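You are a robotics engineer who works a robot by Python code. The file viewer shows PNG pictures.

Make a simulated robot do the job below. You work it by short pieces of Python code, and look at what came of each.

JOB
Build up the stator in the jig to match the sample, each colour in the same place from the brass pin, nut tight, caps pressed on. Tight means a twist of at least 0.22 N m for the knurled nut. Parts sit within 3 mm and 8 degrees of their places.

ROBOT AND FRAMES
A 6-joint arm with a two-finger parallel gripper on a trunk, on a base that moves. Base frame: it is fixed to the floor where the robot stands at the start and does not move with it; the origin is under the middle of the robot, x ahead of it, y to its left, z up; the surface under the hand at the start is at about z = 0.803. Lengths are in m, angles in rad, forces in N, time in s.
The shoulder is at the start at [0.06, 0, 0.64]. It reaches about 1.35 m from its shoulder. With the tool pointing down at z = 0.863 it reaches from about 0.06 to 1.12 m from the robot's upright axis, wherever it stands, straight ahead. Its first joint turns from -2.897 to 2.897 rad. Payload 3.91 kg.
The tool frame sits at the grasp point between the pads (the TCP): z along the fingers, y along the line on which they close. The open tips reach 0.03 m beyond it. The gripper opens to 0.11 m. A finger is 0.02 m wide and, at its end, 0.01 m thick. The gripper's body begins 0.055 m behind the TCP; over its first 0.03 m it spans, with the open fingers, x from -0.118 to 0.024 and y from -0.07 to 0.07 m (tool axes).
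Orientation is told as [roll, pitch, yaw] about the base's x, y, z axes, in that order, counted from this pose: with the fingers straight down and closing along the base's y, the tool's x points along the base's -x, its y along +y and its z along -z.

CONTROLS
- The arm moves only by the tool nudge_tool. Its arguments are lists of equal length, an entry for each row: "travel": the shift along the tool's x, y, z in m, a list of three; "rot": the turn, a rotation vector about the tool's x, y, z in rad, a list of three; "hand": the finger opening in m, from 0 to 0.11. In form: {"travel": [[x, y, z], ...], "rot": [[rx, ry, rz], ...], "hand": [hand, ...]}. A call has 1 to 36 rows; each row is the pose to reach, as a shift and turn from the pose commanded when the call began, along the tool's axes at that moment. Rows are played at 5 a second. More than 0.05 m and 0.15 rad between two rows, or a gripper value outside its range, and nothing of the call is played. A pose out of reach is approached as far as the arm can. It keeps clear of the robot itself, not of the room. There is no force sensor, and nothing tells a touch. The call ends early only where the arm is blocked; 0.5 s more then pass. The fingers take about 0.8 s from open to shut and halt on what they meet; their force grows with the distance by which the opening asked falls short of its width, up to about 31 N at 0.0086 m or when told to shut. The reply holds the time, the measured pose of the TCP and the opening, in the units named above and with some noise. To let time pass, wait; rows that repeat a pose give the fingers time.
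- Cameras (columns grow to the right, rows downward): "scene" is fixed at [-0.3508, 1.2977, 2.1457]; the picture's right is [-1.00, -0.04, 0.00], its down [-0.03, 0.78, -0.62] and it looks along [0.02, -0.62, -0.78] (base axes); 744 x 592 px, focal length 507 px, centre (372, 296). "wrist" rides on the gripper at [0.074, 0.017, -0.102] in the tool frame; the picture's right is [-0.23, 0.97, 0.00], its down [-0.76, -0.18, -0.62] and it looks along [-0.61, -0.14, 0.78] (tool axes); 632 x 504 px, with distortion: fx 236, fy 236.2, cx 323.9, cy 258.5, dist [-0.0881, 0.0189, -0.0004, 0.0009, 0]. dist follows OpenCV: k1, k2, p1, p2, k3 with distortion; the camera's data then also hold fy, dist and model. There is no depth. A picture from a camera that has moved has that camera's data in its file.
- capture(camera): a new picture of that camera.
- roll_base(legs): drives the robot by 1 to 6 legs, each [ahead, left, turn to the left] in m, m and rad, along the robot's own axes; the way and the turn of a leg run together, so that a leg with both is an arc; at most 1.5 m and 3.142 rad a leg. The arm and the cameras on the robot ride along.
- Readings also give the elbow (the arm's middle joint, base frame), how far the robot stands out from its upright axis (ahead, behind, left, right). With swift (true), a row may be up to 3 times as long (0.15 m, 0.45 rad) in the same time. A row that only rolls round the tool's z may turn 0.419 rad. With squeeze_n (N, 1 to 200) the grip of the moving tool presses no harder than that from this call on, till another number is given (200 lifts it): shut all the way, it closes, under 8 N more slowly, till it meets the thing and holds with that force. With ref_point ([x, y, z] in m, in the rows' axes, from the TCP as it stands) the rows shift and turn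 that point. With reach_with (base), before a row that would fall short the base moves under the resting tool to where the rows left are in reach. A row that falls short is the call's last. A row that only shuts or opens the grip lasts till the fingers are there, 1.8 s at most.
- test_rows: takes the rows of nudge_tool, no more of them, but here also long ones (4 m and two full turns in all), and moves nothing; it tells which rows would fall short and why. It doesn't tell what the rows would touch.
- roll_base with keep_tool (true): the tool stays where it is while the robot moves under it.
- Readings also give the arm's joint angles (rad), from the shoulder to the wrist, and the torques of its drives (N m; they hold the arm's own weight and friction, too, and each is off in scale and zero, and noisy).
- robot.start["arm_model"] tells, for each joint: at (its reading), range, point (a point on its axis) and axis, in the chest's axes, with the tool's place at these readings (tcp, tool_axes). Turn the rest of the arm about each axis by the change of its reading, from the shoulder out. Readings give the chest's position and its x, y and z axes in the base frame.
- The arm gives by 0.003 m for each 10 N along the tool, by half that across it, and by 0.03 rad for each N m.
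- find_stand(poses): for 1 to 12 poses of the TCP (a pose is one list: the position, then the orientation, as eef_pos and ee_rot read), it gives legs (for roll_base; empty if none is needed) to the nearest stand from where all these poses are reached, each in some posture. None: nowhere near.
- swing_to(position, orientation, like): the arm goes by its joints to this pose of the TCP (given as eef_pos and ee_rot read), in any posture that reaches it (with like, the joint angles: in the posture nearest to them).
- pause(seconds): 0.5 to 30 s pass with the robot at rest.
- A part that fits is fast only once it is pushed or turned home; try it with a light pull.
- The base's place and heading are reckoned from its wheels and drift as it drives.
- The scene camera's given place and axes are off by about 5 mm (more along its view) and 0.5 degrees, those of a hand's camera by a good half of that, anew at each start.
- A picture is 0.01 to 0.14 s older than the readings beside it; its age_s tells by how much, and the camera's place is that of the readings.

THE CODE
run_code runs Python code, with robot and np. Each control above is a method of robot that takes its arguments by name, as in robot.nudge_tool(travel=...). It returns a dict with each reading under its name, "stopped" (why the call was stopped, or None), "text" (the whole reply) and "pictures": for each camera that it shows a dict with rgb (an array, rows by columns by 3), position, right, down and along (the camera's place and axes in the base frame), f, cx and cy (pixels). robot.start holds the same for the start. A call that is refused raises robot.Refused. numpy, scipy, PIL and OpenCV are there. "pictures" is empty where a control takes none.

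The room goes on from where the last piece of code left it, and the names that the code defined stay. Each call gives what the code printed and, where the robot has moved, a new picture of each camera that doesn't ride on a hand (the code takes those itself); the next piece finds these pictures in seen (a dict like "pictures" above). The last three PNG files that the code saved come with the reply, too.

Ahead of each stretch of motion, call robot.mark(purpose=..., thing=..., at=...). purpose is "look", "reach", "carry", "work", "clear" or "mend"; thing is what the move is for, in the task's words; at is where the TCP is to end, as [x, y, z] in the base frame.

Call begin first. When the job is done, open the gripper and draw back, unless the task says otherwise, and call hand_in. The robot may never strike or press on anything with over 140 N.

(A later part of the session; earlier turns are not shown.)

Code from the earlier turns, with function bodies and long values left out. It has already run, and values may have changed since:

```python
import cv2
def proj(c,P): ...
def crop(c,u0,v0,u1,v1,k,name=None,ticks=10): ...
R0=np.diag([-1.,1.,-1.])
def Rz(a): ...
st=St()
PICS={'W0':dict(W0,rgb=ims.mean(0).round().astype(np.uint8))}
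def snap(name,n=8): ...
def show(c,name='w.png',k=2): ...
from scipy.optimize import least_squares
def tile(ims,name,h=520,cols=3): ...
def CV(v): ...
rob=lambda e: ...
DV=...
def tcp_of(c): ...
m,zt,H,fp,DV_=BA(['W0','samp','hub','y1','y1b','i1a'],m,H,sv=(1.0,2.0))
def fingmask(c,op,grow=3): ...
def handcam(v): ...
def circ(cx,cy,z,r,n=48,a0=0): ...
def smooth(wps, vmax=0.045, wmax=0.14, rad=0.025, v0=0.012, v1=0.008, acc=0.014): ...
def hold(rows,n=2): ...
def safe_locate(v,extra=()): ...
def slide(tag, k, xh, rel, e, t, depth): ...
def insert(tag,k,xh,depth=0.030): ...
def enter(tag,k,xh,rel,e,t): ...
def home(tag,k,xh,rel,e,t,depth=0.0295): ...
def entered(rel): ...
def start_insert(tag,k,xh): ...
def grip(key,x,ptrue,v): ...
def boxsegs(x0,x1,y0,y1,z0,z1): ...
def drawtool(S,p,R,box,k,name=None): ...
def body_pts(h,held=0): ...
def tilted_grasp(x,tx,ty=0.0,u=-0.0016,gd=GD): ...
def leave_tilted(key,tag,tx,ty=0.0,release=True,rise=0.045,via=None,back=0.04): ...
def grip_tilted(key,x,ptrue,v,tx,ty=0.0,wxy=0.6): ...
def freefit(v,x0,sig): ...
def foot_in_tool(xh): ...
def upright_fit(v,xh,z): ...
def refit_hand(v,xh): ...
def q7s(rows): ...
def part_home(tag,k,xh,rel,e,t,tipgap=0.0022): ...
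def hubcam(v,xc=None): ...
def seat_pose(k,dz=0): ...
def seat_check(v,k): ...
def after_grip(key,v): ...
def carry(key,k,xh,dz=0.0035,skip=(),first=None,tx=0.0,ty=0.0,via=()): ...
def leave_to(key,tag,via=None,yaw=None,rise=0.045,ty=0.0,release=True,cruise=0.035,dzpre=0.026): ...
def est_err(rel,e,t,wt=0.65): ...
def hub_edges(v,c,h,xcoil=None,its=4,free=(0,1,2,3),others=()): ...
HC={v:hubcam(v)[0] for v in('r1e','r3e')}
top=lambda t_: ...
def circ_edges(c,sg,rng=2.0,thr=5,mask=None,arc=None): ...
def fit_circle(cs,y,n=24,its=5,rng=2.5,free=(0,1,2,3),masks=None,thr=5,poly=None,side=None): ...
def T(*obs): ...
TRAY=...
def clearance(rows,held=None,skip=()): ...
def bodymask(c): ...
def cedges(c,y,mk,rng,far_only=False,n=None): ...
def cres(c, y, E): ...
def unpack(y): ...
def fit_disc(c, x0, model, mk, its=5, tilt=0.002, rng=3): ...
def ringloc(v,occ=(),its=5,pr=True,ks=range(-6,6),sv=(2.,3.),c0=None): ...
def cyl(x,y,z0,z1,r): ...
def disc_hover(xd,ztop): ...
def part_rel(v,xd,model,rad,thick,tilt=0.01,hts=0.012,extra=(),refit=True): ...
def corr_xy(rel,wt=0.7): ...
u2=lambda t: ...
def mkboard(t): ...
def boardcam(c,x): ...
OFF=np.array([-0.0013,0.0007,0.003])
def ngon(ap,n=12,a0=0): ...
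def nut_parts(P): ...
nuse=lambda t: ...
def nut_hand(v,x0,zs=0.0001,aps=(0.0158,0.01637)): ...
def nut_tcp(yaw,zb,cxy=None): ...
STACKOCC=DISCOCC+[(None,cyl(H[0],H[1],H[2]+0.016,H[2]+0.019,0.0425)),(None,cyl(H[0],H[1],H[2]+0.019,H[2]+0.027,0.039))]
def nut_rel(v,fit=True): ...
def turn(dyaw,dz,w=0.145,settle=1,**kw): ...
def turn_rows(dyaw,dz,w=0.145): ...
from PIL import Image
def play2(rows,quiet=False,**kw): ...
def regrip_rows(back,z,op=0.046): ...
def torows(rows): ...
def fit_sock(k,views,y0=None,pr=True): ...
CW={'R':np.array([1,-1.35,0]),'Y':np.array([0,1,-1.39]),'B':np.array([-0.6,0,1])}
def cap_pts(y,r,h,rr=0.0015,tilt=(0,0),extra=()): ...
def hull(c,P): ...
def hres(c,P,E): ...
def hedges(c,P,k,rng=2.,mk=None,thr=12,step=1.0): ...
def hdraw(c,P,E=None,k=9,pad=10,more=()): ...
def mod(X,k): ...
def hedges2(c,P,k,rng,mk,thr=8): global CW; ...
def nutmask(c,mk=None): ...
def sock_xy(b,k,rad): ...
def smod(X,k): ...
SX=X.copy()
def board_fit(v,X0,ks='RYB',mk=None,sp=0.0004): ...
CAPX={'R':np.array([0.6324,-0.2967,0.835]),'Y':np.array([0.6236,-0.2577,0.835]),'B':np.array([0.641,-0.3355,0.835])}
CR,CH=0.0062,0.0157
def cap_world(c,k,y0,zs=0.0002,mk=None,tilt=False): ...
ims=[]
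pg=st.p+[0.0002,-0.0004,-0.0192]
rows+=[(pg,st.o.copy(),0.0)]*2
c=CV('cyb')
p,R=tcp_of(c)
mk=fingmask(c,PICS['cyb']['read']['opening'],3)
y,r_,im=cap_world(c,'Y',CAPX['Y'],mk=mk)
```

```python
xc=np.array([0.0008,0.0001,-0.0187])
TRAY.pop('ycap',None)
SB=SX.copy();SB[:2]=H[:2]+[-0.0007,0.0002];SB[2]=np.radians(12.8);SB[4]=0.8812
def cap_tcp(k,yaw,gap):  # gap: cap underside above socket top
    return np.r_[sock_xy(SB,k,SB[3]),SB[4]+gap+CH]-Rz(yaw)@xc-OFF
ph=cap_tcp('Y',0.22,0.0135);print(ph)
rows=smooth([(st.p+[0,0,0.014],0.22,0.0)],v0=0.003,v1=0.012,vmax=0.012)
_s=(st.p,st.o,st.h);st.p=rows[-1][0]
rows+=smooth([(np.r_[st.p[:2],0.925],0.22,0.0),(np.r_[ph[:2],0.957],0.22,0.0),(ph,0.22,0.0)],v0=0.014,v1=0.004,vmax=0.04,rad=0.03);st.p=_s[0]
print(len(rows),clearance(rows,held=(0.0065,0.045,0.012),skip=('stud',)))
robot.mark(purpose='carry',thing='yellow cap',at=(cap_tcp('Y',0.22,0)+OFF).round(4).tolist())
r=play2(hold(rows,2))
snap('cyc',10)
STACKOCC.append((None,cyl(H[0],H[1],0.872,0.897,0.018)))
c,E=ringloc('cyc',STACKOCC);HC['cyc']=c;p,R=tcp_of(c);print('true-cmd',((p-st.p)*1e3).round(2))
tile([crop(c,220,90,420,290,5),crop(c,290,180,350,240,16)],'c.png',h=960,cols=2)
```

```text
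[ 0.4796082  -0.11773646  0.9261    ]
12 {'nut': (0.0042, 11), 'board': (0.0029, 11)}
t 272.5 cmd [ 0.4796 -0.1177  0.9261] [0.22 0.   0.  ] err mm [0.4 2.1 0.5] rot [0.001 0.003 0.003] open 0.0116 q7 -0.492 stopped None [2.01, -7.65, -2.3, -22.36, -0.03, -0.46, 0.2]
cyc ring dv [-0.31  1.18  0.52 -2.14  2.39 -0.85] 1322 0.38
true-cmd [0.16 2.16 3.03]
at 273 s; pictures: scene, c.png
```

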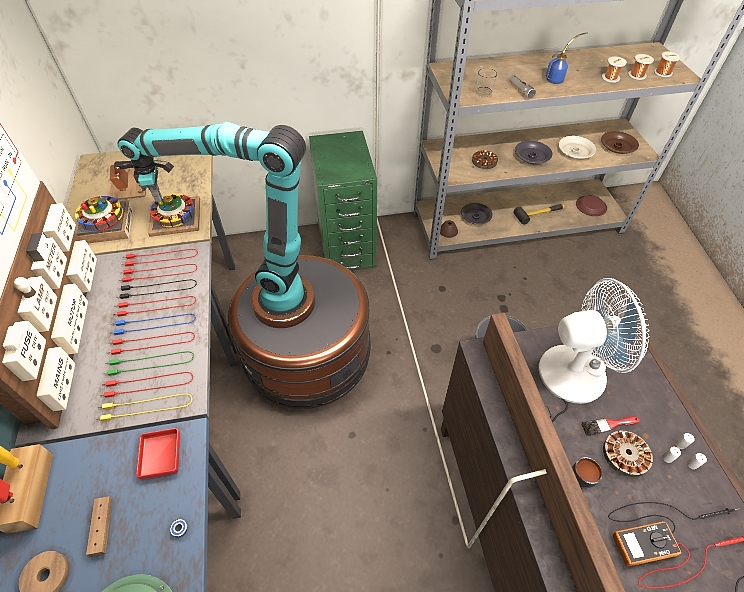

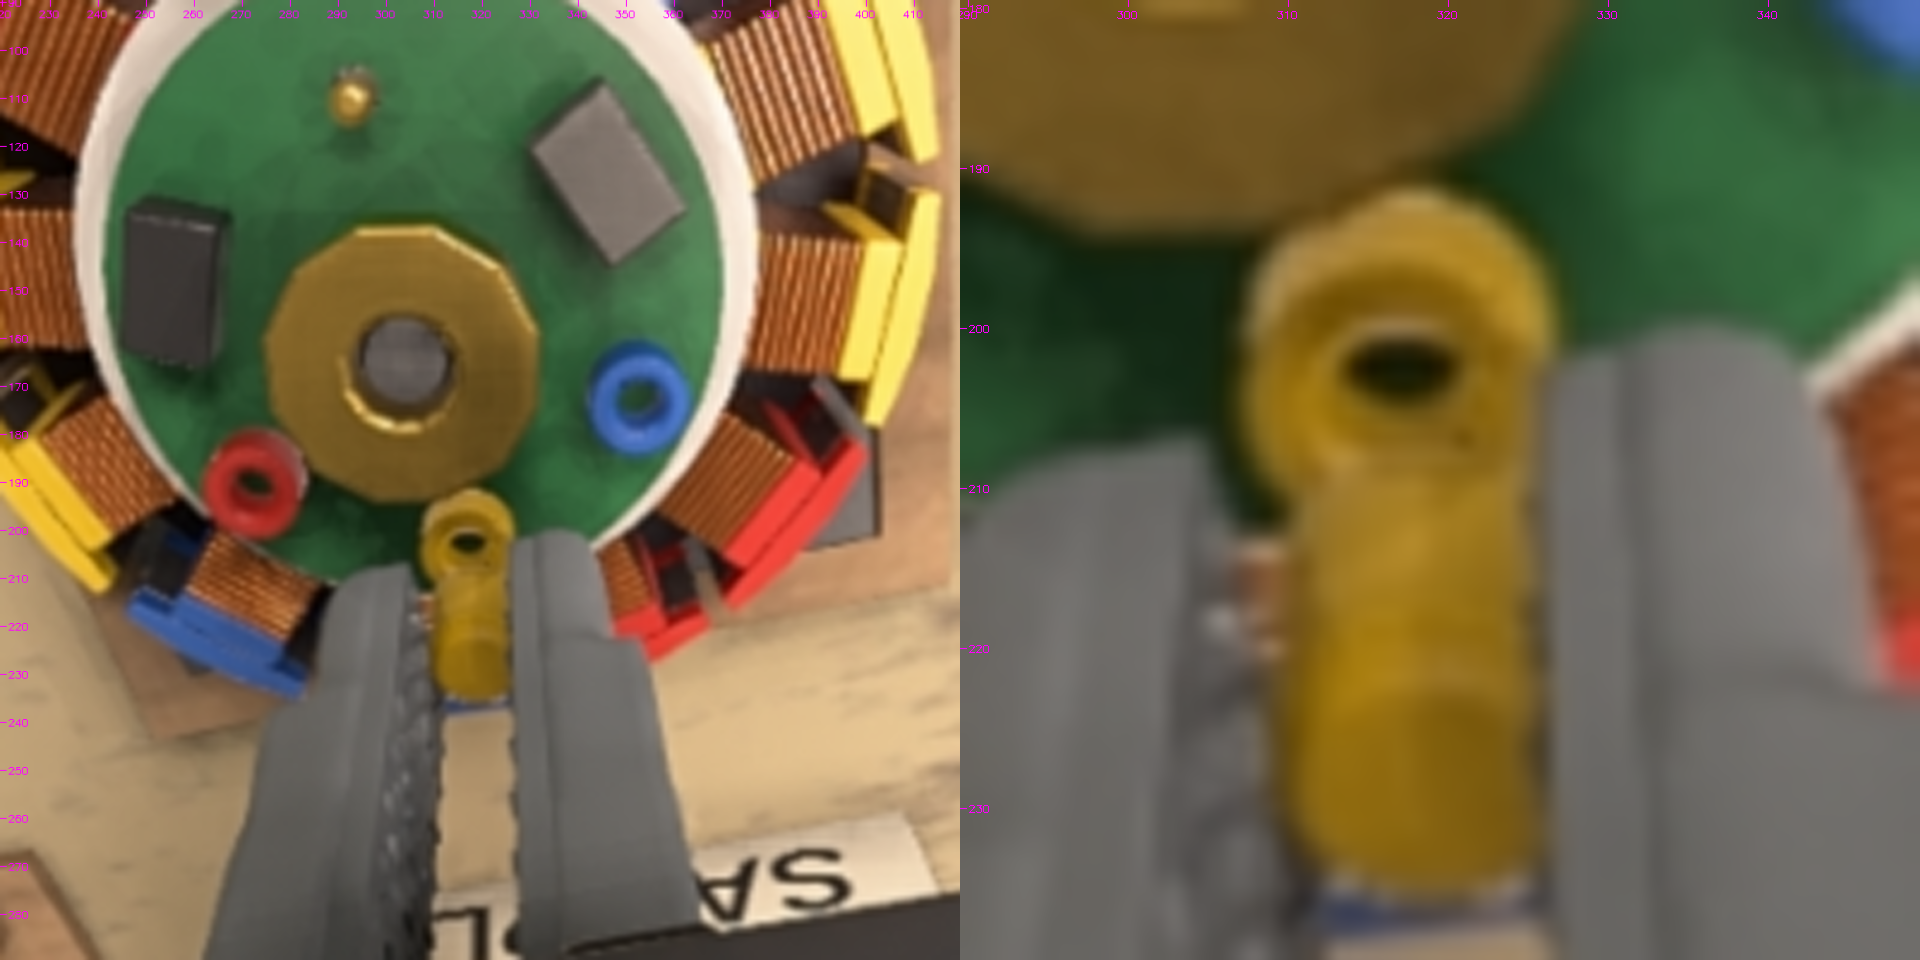

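```python
def capmask(c,mk,xc):
    p,R=tcp_of(c);P=p+(cap_pts(xc,0.0072,CH+0.001))@(R@R0).T
    cv2.fillConvexPoly(mk,cv2.convexHull(proj(c,P).round().astype(np.int32)),0);return mk
def nutmask(c,mk=None):
    mk=bodymask(c) if mk is None else mk
    cv2.fillConvexPoly(mk,cv2.convexHull(proj(c,np.vstack([cyl(H[0]-0.0005,H[1],0.885,0.8955,0.0178),cyl(H[0],H[1],0.872,0.886,0.012)])).round().astype(np.int32)),0);return mk
MK={'n9':nutmask(HC['n9']),'n11':nutmask(HC['n11']),'cyc':capmask(HC['cyc'],nutmask(HC['cyc']),xc)}
X=SB.copy();vs=list(MK)
for it in range(4):
    Es={(v,k):hedges2(HC[v],smod(X,k),k,2 if it<2 else 1.2,MK[v]) for v in vs for k in 'RYB'}
    sc=np.array([1e-3,1e-3,.02,1e-3,1e-3,1e-3,1e-3])
    s=least_squares(lambda d:np.concatenate([rob(hres(HC[v],smod(X+d*sc,k),E)/0.3) for (v,k),E in Es.items()]),np.zeros(7));X=X+s.x*sc
print(X.round(5),((X[:2]-H[:2])*1e3).round(2),np.degrees(X[2]),np.median(abs(s.fun)))
SB=X.copy()
ims=[hdraw(HC[v],smod(X,k),Es[v,k]) for v in ['n9','cyc'] for k in 'RYB']
Xb,Eb=board_fit('cyc',SB,mk=MK['cyc'])
c=HC['cyc'];p,R=tcp_of(c)
und=p+R@R0@(xc-[0,0,CH]);print('cap underside from socket top',((und-np.r_[sock_xy(Xb,'Y',Xb[3]),Xb[4]])*1e3).round(2))
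ch=handcam('cyb');ims.append(hdraw(ch,cap_pts(xc,CR,CH),k=12));ims.append(hdraw(handcam('cyc'),cap_pts(xc,CR,CH),k=12,more=[circ(xc[0],xc[1],xc[2]-CH-0.007,0.003,24)[:,0]]))
tile(ims,'c.png',h=460,cols=4)
```

```text
[ 0.44818 -0.12386  0.22121  0.03193  0.88147  0.00678  0.00827] [-0.54  0.16] 12.674420019256942 0.4954076432099928
cyc board centre-H [-0.55  0.19] angle 12.5 {'R': 56, 'Y': 14, 'B': 66}
cap underside from socket top [ 1.    1.52 13.26]
at 273 s; pictures: c.png
```

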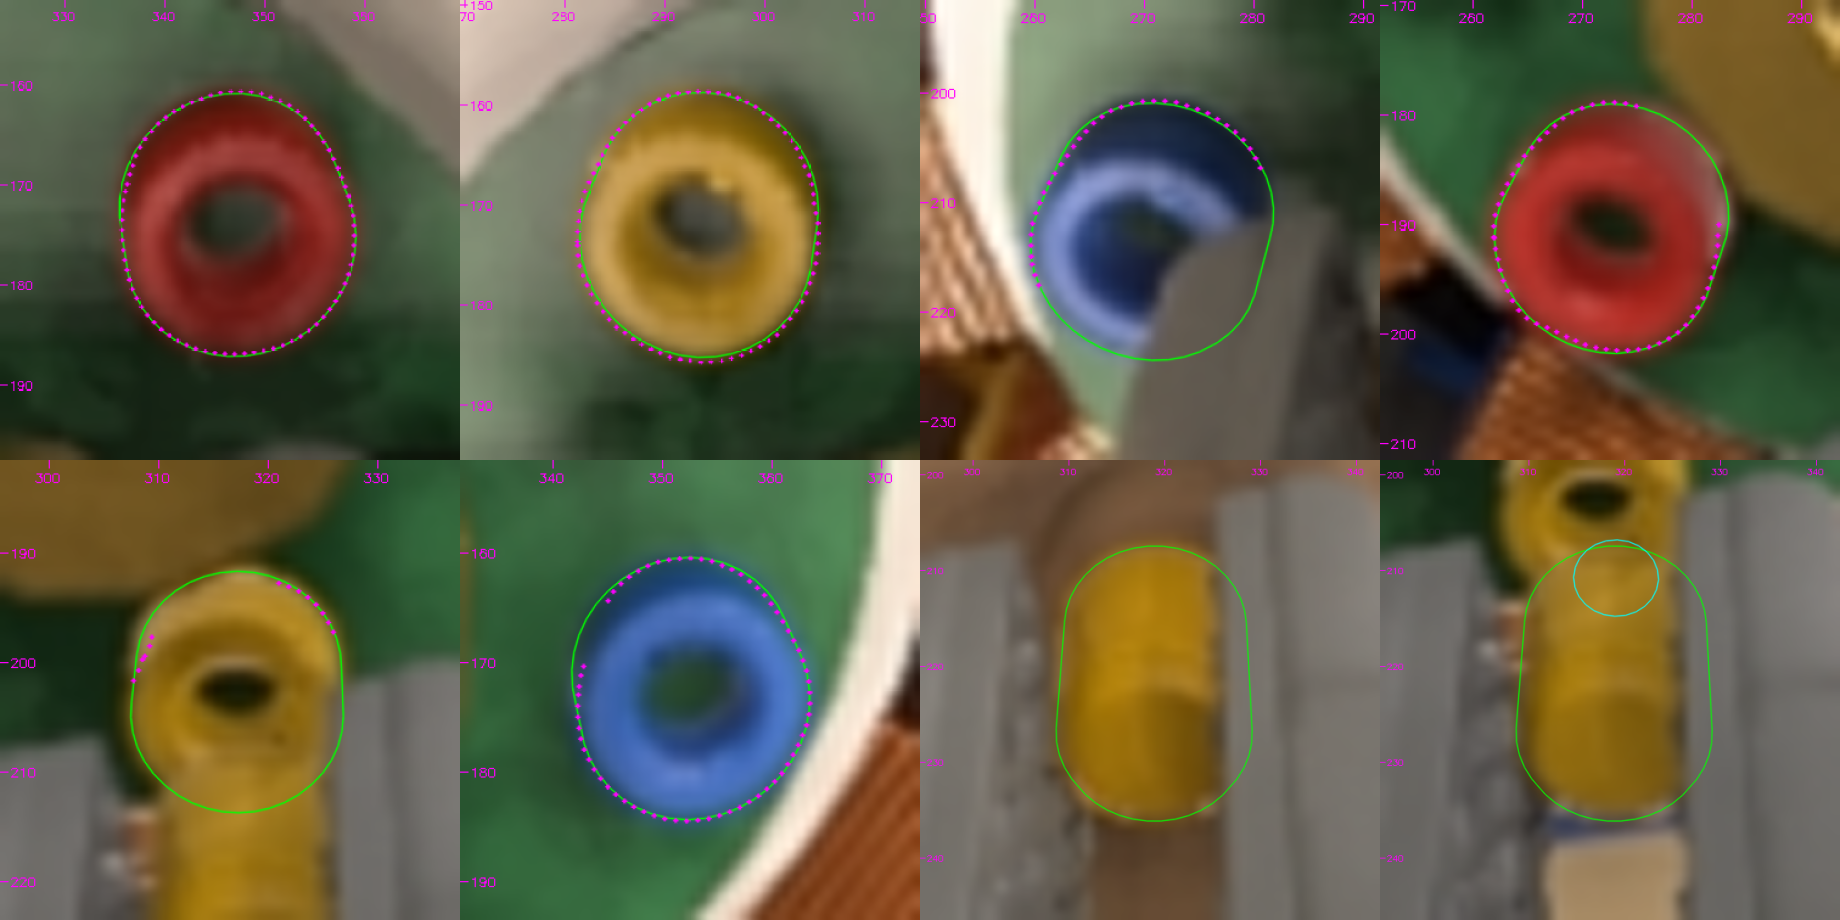

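```python
def cap_rel(v,k,n=8,ks='RYB',occ=()):
    snap(v,n);c,E=ringloc(v,STACKOCC);HC[v]=c;p,R=tcp_of(c)
    mk=capmask(c,nutmask(c),xc)
    Xb,Eb=board_fit(v,SB,ks,mk=mk,sp=0.0002) if ks else (SB,None)
    und=p+R@R0@(xc-[0,0,CH]);rel=und-np.r_[sock_xy(Xb,k,Xb[3]),Xb[4]];rel0=und-np.r_[sock_xy(SB,k,SB[3]),SB[4]]
    print('  cap underside from socket top',(rel*1e3).round(2),'(map',(rel0*1e3).round(2),') true-cmd',((p-st.p)*1e3).round(2),PICS[v]['read']['joint torques'])
    ch=handcam(v);P=cap_pts(xc,CR,CH);b=[290,180,350,245];im=crop(c,*b,12);f=lambda u:(((u-np.array(b[:2]))+0.5)*12*16-8).round().astype(np.int32)
    cv2.polylines(im,[f(hull(ch,P)[0])],True,(0,255,0),1,cv2.LINE_AA,4);cv2.polylines(im,[f(hull(c,smod(Xb,k))[0])],True,(0,255,255),1,cv2.LINE_AA,4)
    return (rel+rel0)/2,im
r=play2(hold(smooth([(st.p+[-0.0007,-0.0011,-0.0047],0.22,0.0)],v0=0.002,v1=0.002,vmax=0.002),1))
rel,im=cap_rel('cyd','Y');Image.fromarray(im).save('c.png')
```

```text
t 273.7 cmd [ 0.4789 -0.1188  0.9214] [0.22 0.   0.  ] err mm [0.8 2.5 3. ] rot [0.001 0.003 0.003] open 0.0116 q7 -0.496 stopped None [2.17, -7.56, -2.13, -22.37, -0.1, -0.45, 0.18]
cyd ring dv [ 0.53  0.9  -0.82 -3.25  1.84 -0.02] 1311 0.37
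cyd board centre-H [-0.57  0.17] angle 12.46 {'R': 57, 'Y': 6, 'B': 68}
  cap underside from socket top [0.78 0.34 8.73] (map [0.78 0.24 8.73] ) true-cmd [0.62 2.02 3.2 ] [2.17, -7.56, -2.13, -22.37, -0.1, -0.45, 0.18]
at 274 s; pictures: scene, c.png
```

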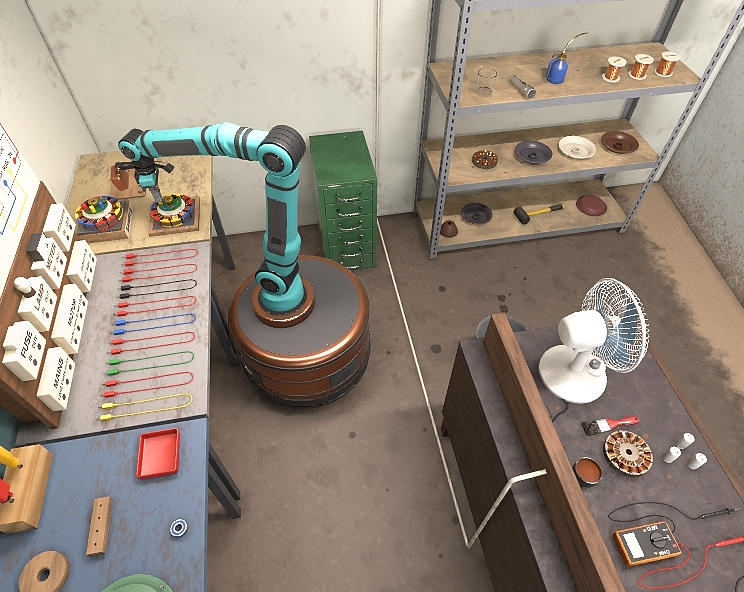

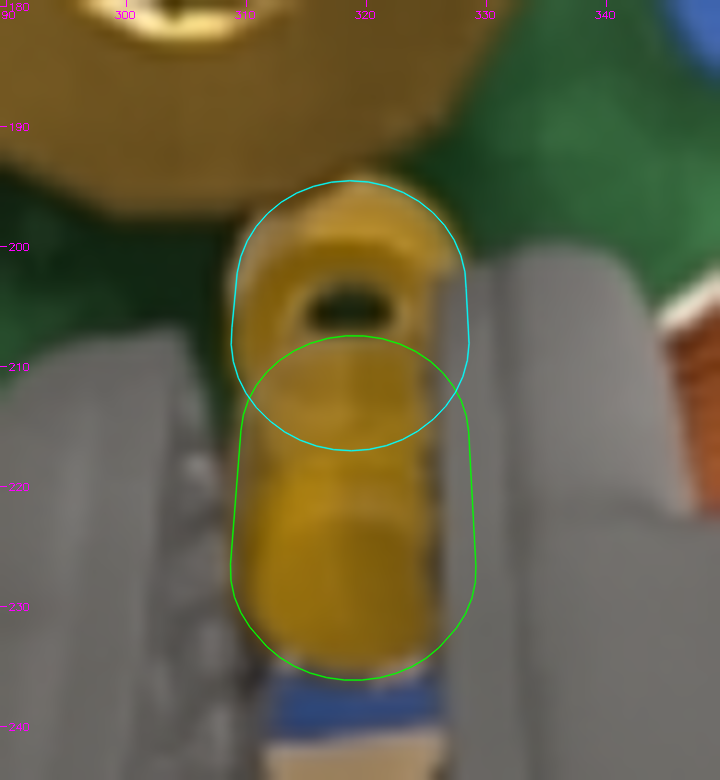

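```python
p0=st.p.copy();o0=st.o.copy()
rows=[(p0+np.array(d)*1e-3,o0,0.0) for d in [(-0.6,-0.2,-1.0),(-0.6,-0.2,-2.3),(-0.6,-0.2,-3.8),(-0.6,-0.2,-5.3),(-0.6,-0.2,-5.3)]]
r=play2(rows)
rel,im=cap_rel('cye','Y');Image.fromarray(im).save('c.png')
```

```text
t 274.9 cmd [ 0.4783 -0.119   0.9161] [0.22 0.   0.  ] err mm [-1.   0.7  3. ] rot [0.001 0.003 0.003] open 0.0116 q7 -0.497 stopped None [2.58, -6.81, -2.3, -22.16, -0.17, -0.41, 0.18]
cye ring dv [ 1.04  0.69  1.38 -3.43  1.83 -1.08] 1362 0.36
cye board centre-H [-0.59  0.13] angle 12.55 {'R': 58, 'Y': 2, 'B': 70}
  cap underside from socket top [-0.24 -0.2   4.15] (map [-0.28 -0.29  4.15] ) true-cmd [0.15 1.68 3.92] [2.58, -6.81, -2.3, -22.16, -0.17, -0.41, 0.18]
at 275 s; pictures: scene, c.png
```

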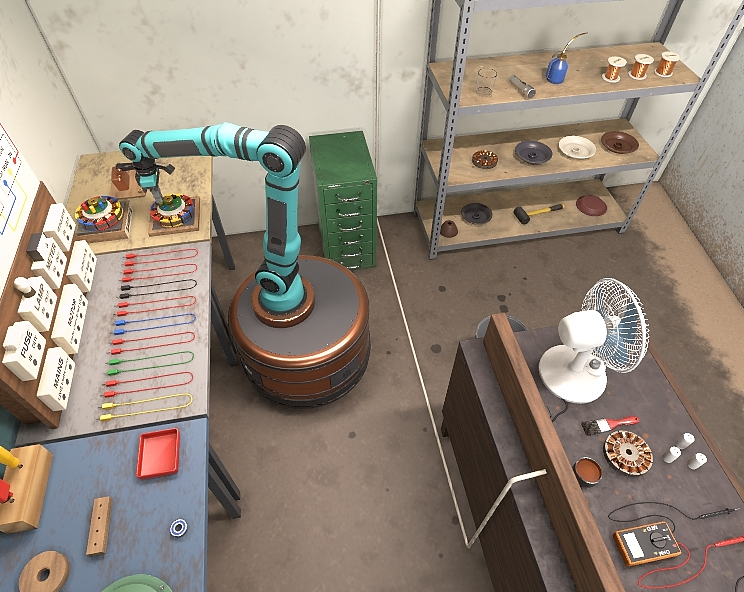

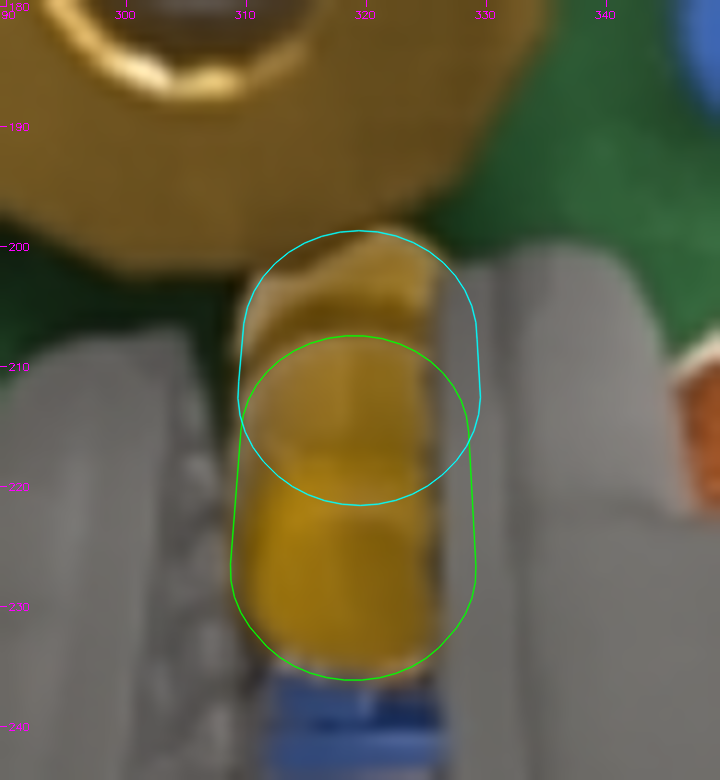

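```python
robot.mark(purpose='work',thing='yellow cap',at=(cap_tcp('Y',0.22,0)+OFF).round(4).tolist())
p0=st.p.copy()
rows=[(p0+np.array([0.1,0.1,d])*1e-3,o0,0.0) for d in [-2,-4,-6,-8,-9.5,-9.5]]
r=play2(rows)
rel,im=cap_rel('cyf','Y');Image.fromarray(im).save('c.png')
```

```text
t 276.1 cmd [ 0.4784 -0.1189  0.9066] [0.22 0.   0.  ] err mm [-0.3  0.9  6. ] rot [-0.     0.001  0.004] open 0.0116 q7 -0.497 stopped None [1.96, -1.99, -2.39, -14.49, 0.13, 0.07, 0.15]
cyf ring dv [-0.18  2.01  0.12 -2.19  3.32  0.44] 1358 0.35
cyf board centre-H [-0.6   0.06] angle 12.56 {'R': 57, 'Y': 0, 'B': 70}
  cap underside from socket top [-0.5  -0.02 -0.19] (map [-0.54 -0.19 -0.19] ) true-cmd [-0.35  1.73  9.07] [1.96, -1.99, -2.39, -14.49, 0.13, 0.07, 0.15]
at 276 s; pictures: scene, c.png
```

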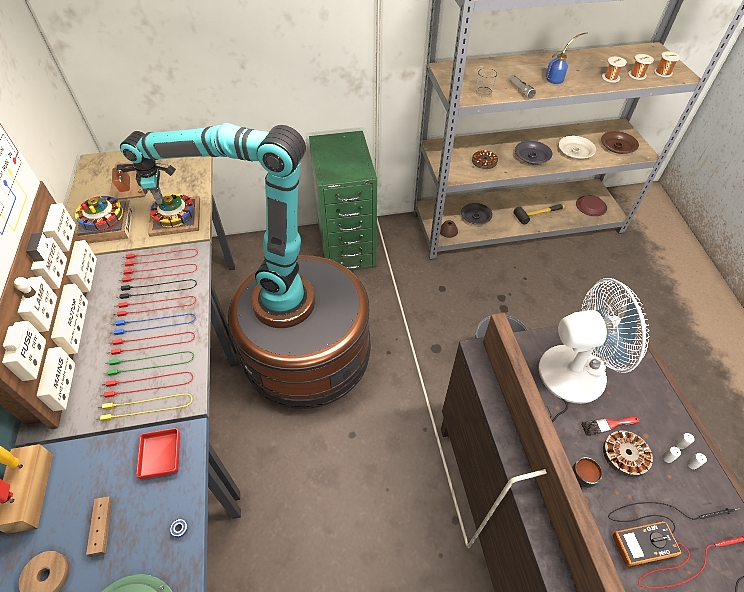

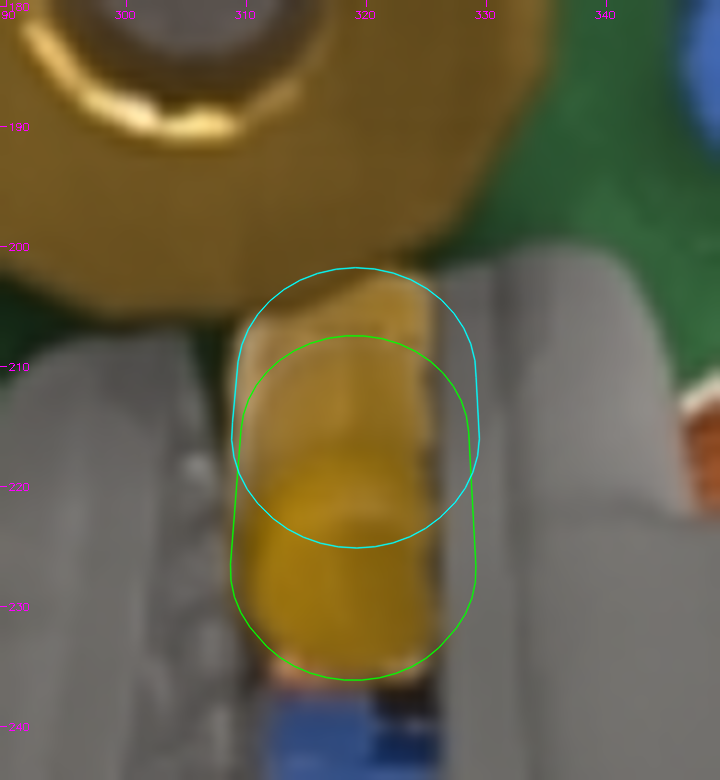

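```python
p0=st.p.copy()
r=play2([(p0+np.array([0,0,d])*1e-3,o0,0.0) for d in [-1.5,-3,-3]])
rel,im=cap_rel('cyg','Y')
def top_edge(v):
    img=PICS[v]['rgbf'][226:246,316:323].mean(1);return img.round().astype(int)
for v in ['cyc','cye','cyf','cyg']: print(v,(top_edge(v)@CW['Y']).round())
Image.fromarray(im).save('c.png')
```

```text
t 276.8 cmd [ 0.4784 -0.1189  0.9036] [0.22 0.   0.  ] err mm [-0.3  0.9  9. ] rot [ 0.    -0.001  0.004] open 0.0116 q7 -0.499 stopped None [3.22, 0.86, -2.28, -10.35, -0.42, 0.21, 0.13]
cyg ring dv [-0.32  1.93 -0.01 -2.06  2.71  0.37] 1358 0.35
cyg board centre-H [-0.6   0.07] angle 12.57 {'R': 57, 'Y': 0, 'B': 71}
  cap underside from socket top [-0.48 -0.04 -0.24] (map [-0.53 -0.19 -0.24] ) true-cmd [-0.43  1.69 12.03] [3.22, 0.86, -2.28, -10.35, -0.42, 0.21, 0.13]
cyc [ 80.  80.  78.  78.  78.  77.  77.  72.  57.  22. -16. -34. -35. -18.
  -6.  -2.   0.  -1.  -1.  -1.]
cye [  84.   83.   82.   82.   82.   81.   79.   74.   59.   26.  -18.  -56.
  -80.  -87.  -86.  -98. -100.  -94.  -76.  -52.]
cyf [  85.   83.   83.   83.   82.   82.   81.   78.   70.   51.   20.  -16.
  -51.  -72.  -87.  -91.  -94.  -97. -107. -109.]
cyg [  83.   84.   83.   82.   81.   81.   79.   76.   68.   47.   12.  -25.
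  -59.  -80.  -89.  -95.  -96.  -99. -107. -106.]
at 277 s; pictures: scene, c.png
```

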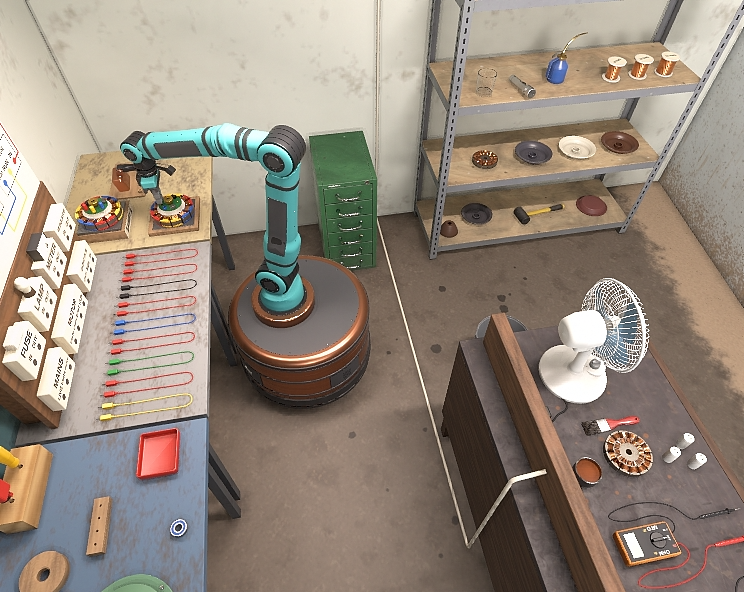

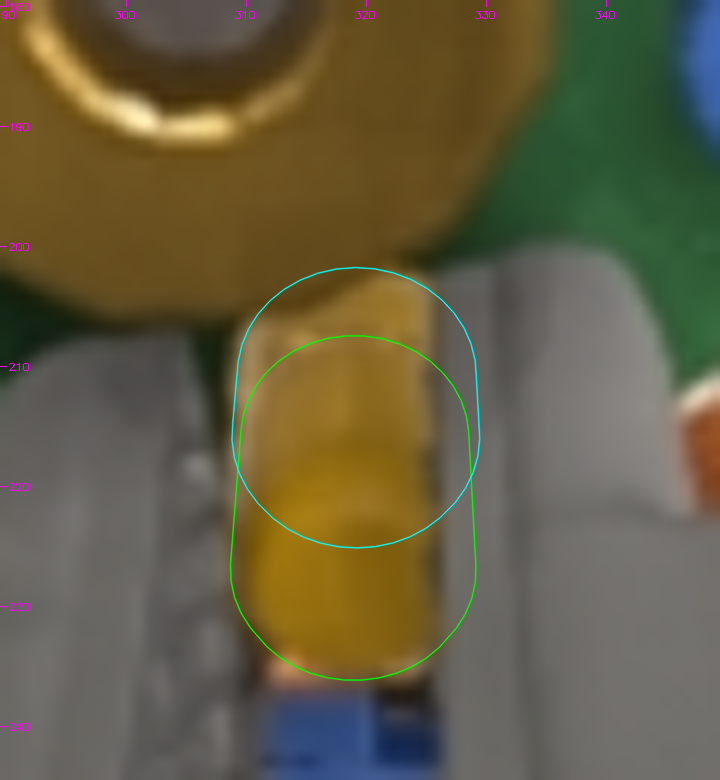

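```python
p0=st.p.copy()
r=play2([(p0+np.array([0,0,d])*1e-3,o0,0.0) for d in [4,7.5,9.5,11,11,11]])
rel,im=cap_rel('cyh','Y');print((top_edge('cyh')@CW['Y']).round())
Image.fromarray(im).save('c.png')
```

```text
t 278.7 cmd [ 0.4784 -0.1189  0.9146] [0.22 0.   0.  ] err mm [-0.3  1.5  2.7] rot [0.002 0.004 0.004] open 0.0116 q7 -0.499 stopped None [3.5, -6.51, -2.36, -22.64, -0.47, -0.23, 0.15]
cyh ring dv [-0.71  0.91  0.4  -3.28  1.84 -2.15] 1372 0.39
cyh board centre-H [-0.58  0.15] angle 12.54 {'R': 58, 'Y': 1, 'B': 70}
  cap underside from socket top [-0.78 -0.37  2.74] (map [-0.8  -0.46  2.74] ) true-cmd [-0.5   1.41  4.01] [3.5, -6.51, -2.36, -22.64, -0.47, -0.23, 0.15]
[ 81.  80.  81.  80.  80.  78.  77.  73.  60.  28. -13. -49. -75. -83.
 -88. -88. -87. -93. -91. -79.]
at 279 s; pictures: scene, c.png
```

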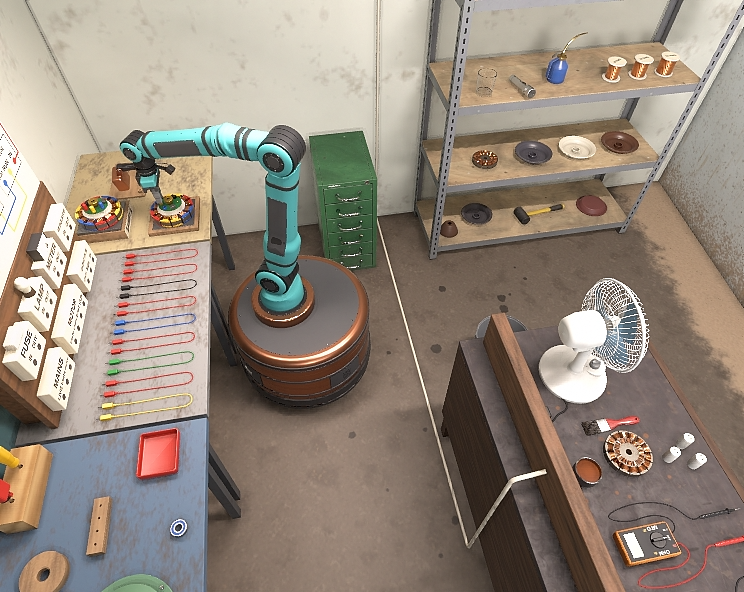

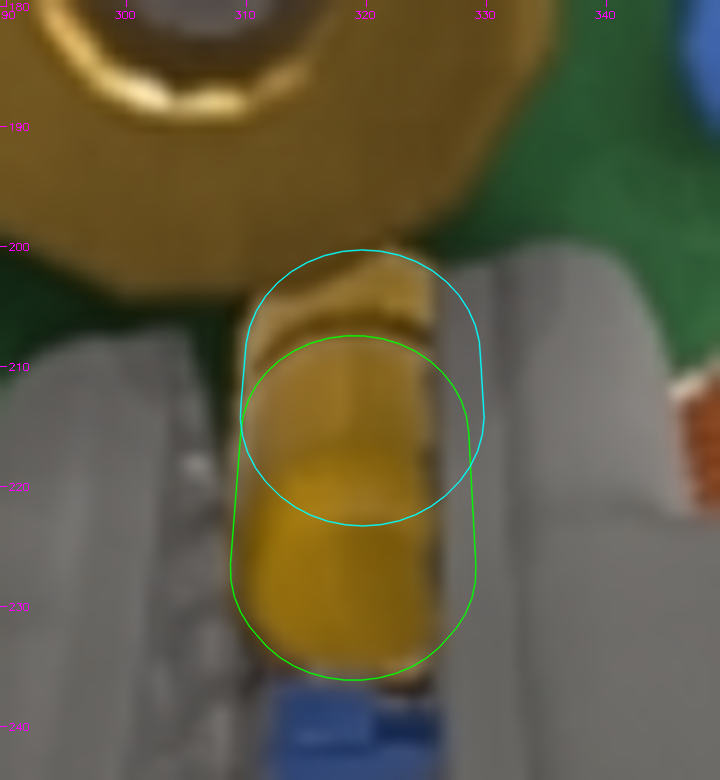

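```python
import matplotlib
vs=['cyd','cye','cyh','cyf','cyg'];ims=[]
for v in vs:
    g=PICS[v]['rgbf'][196:216,318:323].mean(1)[:,0];print(v,g.round().astype(int))
    a=PICS[v]['rgbf'][192:242,303:335];a=np.clip((a-40)*2.0,0,255).astype(np.uint8);ims.append(cv2.resize(a,None,fx=12,fy=12,interpolation=cv2.INTER_CUBIC))
Image.fromarray(np.hstack(ims)).save('c.png')
for v in vs:
    c=HC[v];s=sock_xy(SB,'Y',SB[3]);d=-np.array([np.cos(0.22),np.sin(0.22)])
    print(v,'socket near top edge',proj(c,np.r_[s+0.0068*d,SB[4]]).round(1),'base',proj(c,np.r_[s+0.0068*d,SB[4]-SB[6]]).round(1),'cap near bottom',proj(handcam(v),xc+[-CR,0,-CH]).round(1), 'tcp z',round(tcp_of(c)[0][2],5))
```

```text
Traceback (most recent call last):
  File "code127", line 1, in <module>
    import matplotlib
ModuleNotFoundError: No module named 'matplotlib'
at 279 s; pictures: none, as the robot has not moved
```

```python
vs=['cyd','cye','cyh','cyf','cyg'];ims=[]
for v in vs:
    g=PICS[v]['rgbf'][196:216,318:323].mean(1)[:,0];print(v,g.round().astype(int))
    a=PICS[v]['rgbf'][192:242,303:335];a=np.clip((a-40)*2.0,0,255).astype(np.uint8);ims.append(cv2.resize(a,None,fx=12,fy=12,interpolation=cv2.INTER_CUBIC))
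Image.fromarray(np.hstack(ims)).save('c.png')
for v in vs:
    c=HC[v];s=sock_xy(SB,'Y',SB[3]);d=-np.array([np.cos(0.22),np.sin(0.22)])
    print(v,'socket near top edge',proj(c,np.r_[s+0.0068*d,SB[4]]).round(1),'base',proj(c,np.r_[s+0.0068*d,SB[4]-SB[6]]).round(1),'cap near bottom',proj(handcam(v),xc+[-CR,0,-CH]).round(1), 'tcp z',round(tcp_of(c)[0][2],5))
```

```text
cyd [164 168 175 176 145 130 123 104  71  44  46  86 130 137 138 138 138 142
 149 149]
cye [100  94  89 112 134 143 144 144 131 114 107 116 142 144 143 142 141 138
 136 133]
cyh [ 96  95  94  90  89 105 122 137 141 129 100 103 134 137 138 138 136 135
 133 130]
cyf [103 103 102 101  98  94 101 125 142 149 152 145 149 145 146 147 147 147
 145 142]
cyg [102 100  99  98  97  94 100 122 138 146 149 145 147 142 143 143 143 143
 142 138]
cyd socket near top edge [316.5 199.7] base [316.7 194.6] cap near bottom [316.8 207.5] tcp z 0.9246
cye socket near top edge [317.2 204.1] base [317.4 198.8] cap near bottom [316.8 207.5] tcp z 0.92002
cyh socket near top edge [317.4 205.8] base [317.6 200.4] cap near bottom [316.8 207.5] tcp z 0.91861
cyf socket near top edge [316.9 207.5] base [317.1 201.9] cap near bottom [316.8 207.5] tcp z 0.91567
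cyg socket near top edge [316.9 207.6] base [317.1 201.9] cap near bottom [316.8 207.5] tcp z 0.91563
at 279 s; pictures: c.png
```

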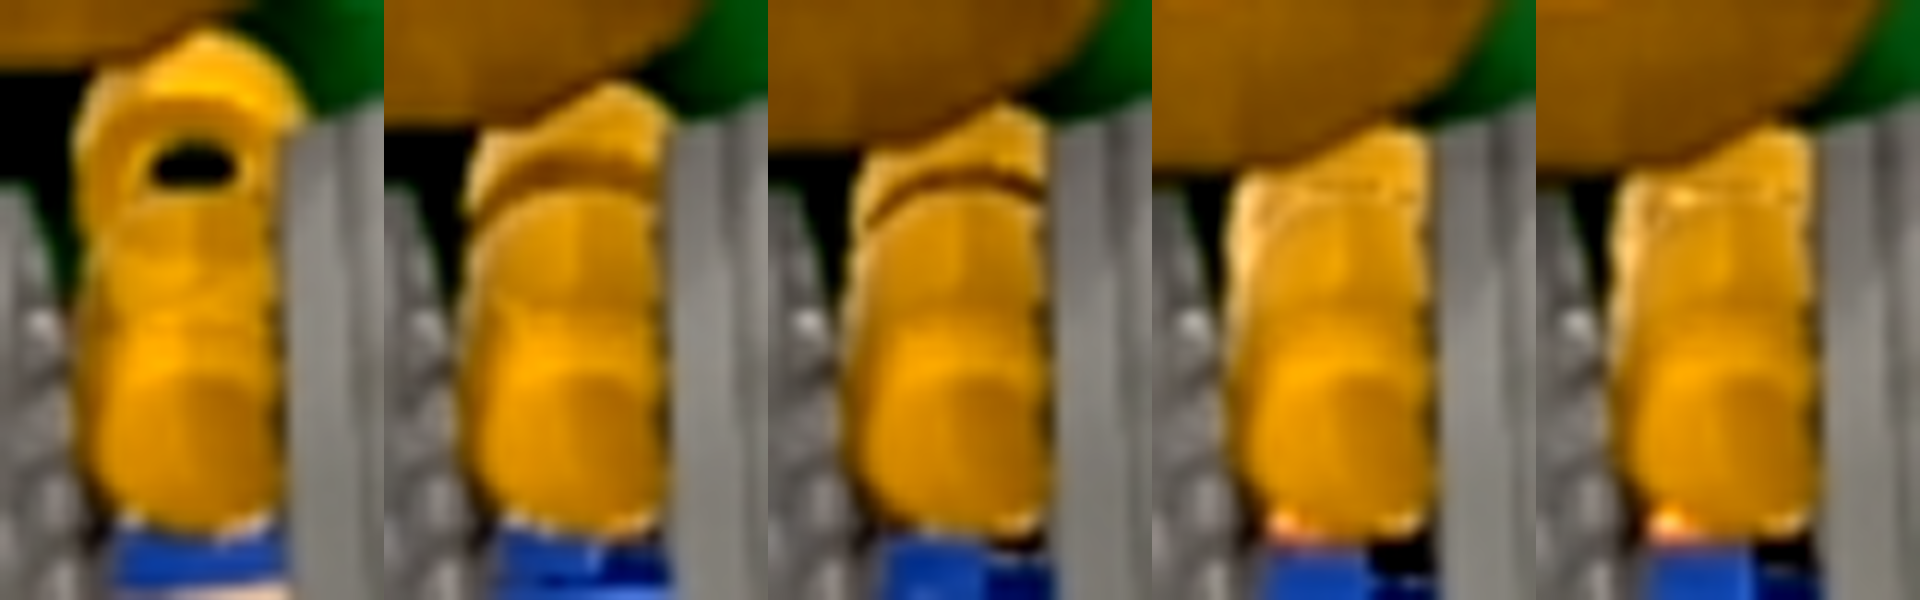

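```python
robot.mark(purpose='mend',thing='yellow cap',at=(cap_tcp('Y',0.22,0)+OFF).round(4).tolist())
p0=st.p.copy()
r=play2([(p0+np.array(d)*1e-3,o0,0.0) for d in [(0.3,0.2,2.5),(0.5,0.3,5),(0.5,0.3,7),(0.5,0.3,7)]])
rel,im=cap_rel('cyi','Y');print(rel*1e3)
```

```text
t 279.7 cmd [ 0.4789 -0.1186  0.9216] [0.22 0.   0.  ] err mm [-1.3  0.   1.4] rot [0.    0.003 0.004] open 0.0116 q7 -0.499 stopped None [2.78, -7.14, -2.46, -22.67, -0.04, -0.31, 0.11]
cyi ring dv [ 1.36  0.78 -0.44 -2.38  1.77  0.6 ] 1319 0.39
cyi board centre-H [-0.62  0.15] angle 12.53 {'R': 57, 'Y': 2, 'B': 68}
  cap underside from socket top [-0.74 -1.13  8.82] (map [-0.8  -1.22  8.82] ) true-cmd [-1.    0.38  3.09] [2.78, -7.14, -2.46, -22.67, -0.04, -0.31, 0.11]
[-0.76734558 -1.17451895  8.819679  ]
at 280 s; pictures: scene
```

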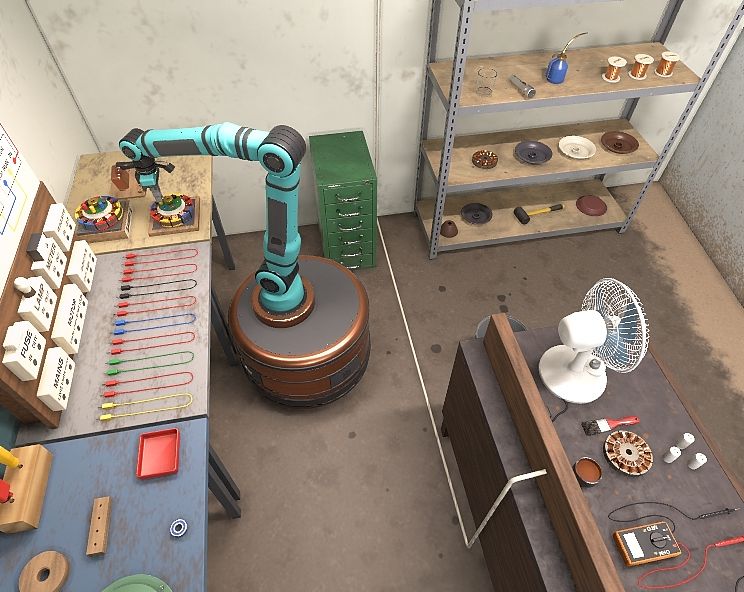

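```python
p0=st.p.copy()
r=play2([(p0+np.array(d)*1e-3,o0,0.0) for d in [(0.6,1.0,-0.8),(0.6,1.0,-2),(0.6,1.0,-3.5),(0.6,1.0,-5),(0.6,1.0,-5)]])
rel,im=cap_rel('cyj','Y');print(rel*1e3)
```

```text
t 280.8 cmd [ 0.4795 -0.1176  0.9166] [0.22 0.   0.  ] err mm [0.3 0.  2.4] rot [0.002 0.004 0.004] open 0.0116 q7 -0.499 stopped None [2.73, -6.25, -2.41, -21.53, -0.15, -0.33, 0.11]
cyj ring dv [ 1.41  0.59  1.   -3.21  1.84 -0.16] 1341 0.38
cyj board centre-H [-0.6   0.13] angle 12.5 {'R': 56, 'Y': 2, 'B': 69}
  cap underside from socket top [ 0.02 -0.37  5.17] (map [-0.01 -0.49  5.17] ) true-cmd [-0.78  0.08  4.44] [2.73, -6.25, -2.41, -21.53, -0.15, -0.33, 0.11]
[ 4.25523426e-03 -4.34339617e-01  5.16573283e+00]
at 281 s; pictures: scene
```

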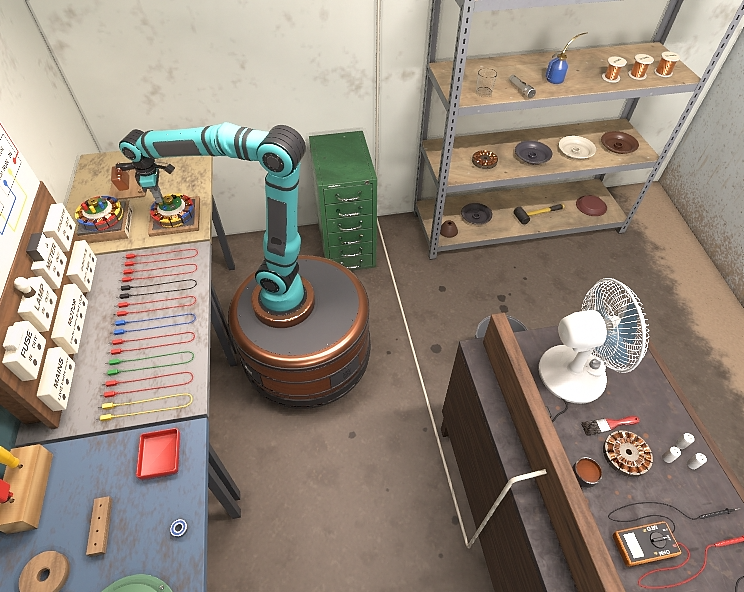

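```python
PROF=[]
def quick(v,k):
    snap(v,5);c,E=ringloc(v,STACKOCC,pr=False);HC[v]=c;p,R=tcp_of(c);rel=p+R@R0@(xc-[0,0,CH])-np.r_[sock_xy(SB,k,SB[3]),SB[4]];t=PICS[v]['read']['joint torques']
    print(v,'cmd z',round(st.p[2],4),'rel',(rel*1e3).round(2),'true-cmd',((p-st.p)*1e3).round(2),t);PROF.append((v,st.p[2],rel,t));return rel,t
for i in range(7):
    r=play2([(st.p+[0,0.0001*(i==0),-0.0015],o0,0.0)],quiet=True)
    rel,t=quick('cyk%d'%i,'Y')
    if t[3]>-15.5: break
```

```text
cyk0 cmd z 0.9151 rel [-0.27 -0.55  3.47] true-cmd [-1.   -0.1   4.24] [2.64, -6.98, -2.27, -22.45, -0.21, -0.64, 0.14]
cyk1 cmd z 0.9136 rel [-0.4  -0.39  1.42] true-cmd [-1.16  0.09  3.69] [2.03, -7.3, -2.11, -22.16, -0.05, -0.32, 0.15]
cyk2 cmd z 0.9121 rel [-0.41  0.06  0.87] true-cmd [-1.2   0.55  4.64] [2.03, -4.87, -2.46, -20.97, -0.26, -0.63, 0.2]
cyk3 cmd z 0.9106 rel [-0.06  0.    0.78] true-cmd [-0.77  0.51  6.05] [2.68, -4.16, -2.36, -18.11, -0.08, -0.51, 0.16]
cyk4 cmd z 0.9091 rel [-0.09 -0.04  0.7 ] true-cmd [-0.9   0.46  7.47] [2.84, -3.38, -2.3, -17.14, -0.21, -0.56, 0.12]
cyk5 cmd z 0.9076 rel [-0.47 -0.14 -0.26] true-cmd [-1.21  0.38  8.01] [1.31, -2.44, -2.32, -15.7, 0.48, -0.55, 0.16]
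cyk6 cmd z 0.9061 rel [-0.47 -0.16 -0.28] true-cmd [-1.28  0.43  9.49] [0.86, 0.05, -2.21, -12.02, 0.54, -0.51, 0.19]
at 284 s; pictures: scene
```

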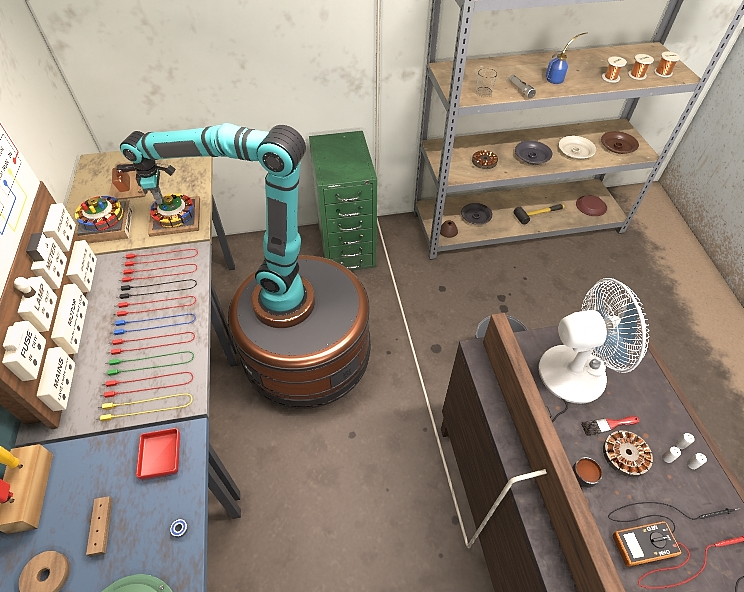

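```python
vs=['cyk1','cyk2','cyk3','cyk4','cyk5','cyk6','cyg'];ims=[]
for v in vs:
    g=PICS[v]['rgbf'][199:216,318:323].mean(1)[:,0];print(v,g.round().astype(int),(top_edge(v)@CW['Y']).round()[6:14])
    a=PICS[v]['rgbf'][192:242,296:346];a=np.clip((a-40)*2.0,0,255).astype(np.uint8);ims.append(cv2.resize(a,None,fx=9,fy=9,interpolation=cv2.INTER_CUBIC))
tile(ims,'c.png',h=450,cols=4)
for v in vs:
    a=PICS[v]['rgbf'].mean(2);print(v,'finger tip edge',a[196:206,331:338].mean(1).round(),PICS[v]['read']['opening'],PICS[v]['read']['joint angles'])
```

```text
cyk1 [ 93  91 108 127 143 151 150 112 107 143 146 145 144 142 140 138 133] [ 79.  75.  61.  28. -13. -49. -73. -85.]
cyk2 [ 92  86  96 118 132 136 137 118 110 136 139 140 141 140 139 137 133] [ 77.  74.  65.  44.  10. -32. -62. -78.]
cyk3 [ 93  90 120 141 152 159 159 121 110 146 151 149 147 145 143 141 136] [ 79.  75.  64.  38.  -3. -41. -66. -81.]
cyk4 [ 93  90 113 131 145 148 146 110 103 141 146 146 146 145 144 142 137] [ 79.  76.  64.  34.  -5. -44. -68. -83.]
cyk5 [ 96  94  90  96 121 138 145 147 137 143 140 138 138 137 136 134 131] [ 77.  75.  69.  53.  26.  -6. -44. -66.]
cyk6 [101  97  94 100 124 141 148 150 143 148 145 145 146 145 145 144 140] [ 80.  77.  69.  52.  23. -10. -46. -71.]
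cyg [ 98  97  94 100 122 138 146 149 145 147 142 143 143 143 143 142 138] [ 79.  76.  68.  47.  12. -25. -59. -80.]
cyk1 finger tip edge [53. 52. 50. 53. 70. 87. 92. 93. 94. 95.] 0.0116 [0.274, -0.257, 0.0, 2.101, -0.002, 1.3, -0.497]
cyk2 finger tip edge [53. 52. 51. 53. 69. 85. 90. 90. 90. 92.] 0.0116 [0.274, -0.257, 0.0, 2.101, 0.0, 1.299, -0.497]
cyk3 finger tip edge [54. 54. 52. 55. 73. 89. 94. 95. 96. 98.] 0.0116 [0.274, -0.255, 0.0, 2.1, 0.0, 1.3, -0.497]
cyk4 finger tip edge [54. 54. 52. 55. 72. 88. 93. 93. 93. 95.] 0.0116 [0.274, -0.257, 0.0, 2.101, 0.0, 1.299, -0.497]
cyk5 finger tip edge [53. 53. 51. 53. 68. 83. 89. 89. 89. 90.] 0.0116 [0.272, -0.257, 0.0, 2.103, -0.003, 1.297, -0.496]
cyk6 finger tip edge [55. 54. 53. 56. 71. 86. 92. 92. 92. 93.] 0.0116 [0.272, -0.257, 0.0, 2.103, -0.003, 1.295, -0.494]
cyg finger tip edge [55. 54. 53. 56. 71. 87. 93. 93. 93. 94.] 0.0116 [0.276, -0.258, 0.0, 2.105, 0.0, 1.292, -0.499]
at 284 s; pictures: c.png
```

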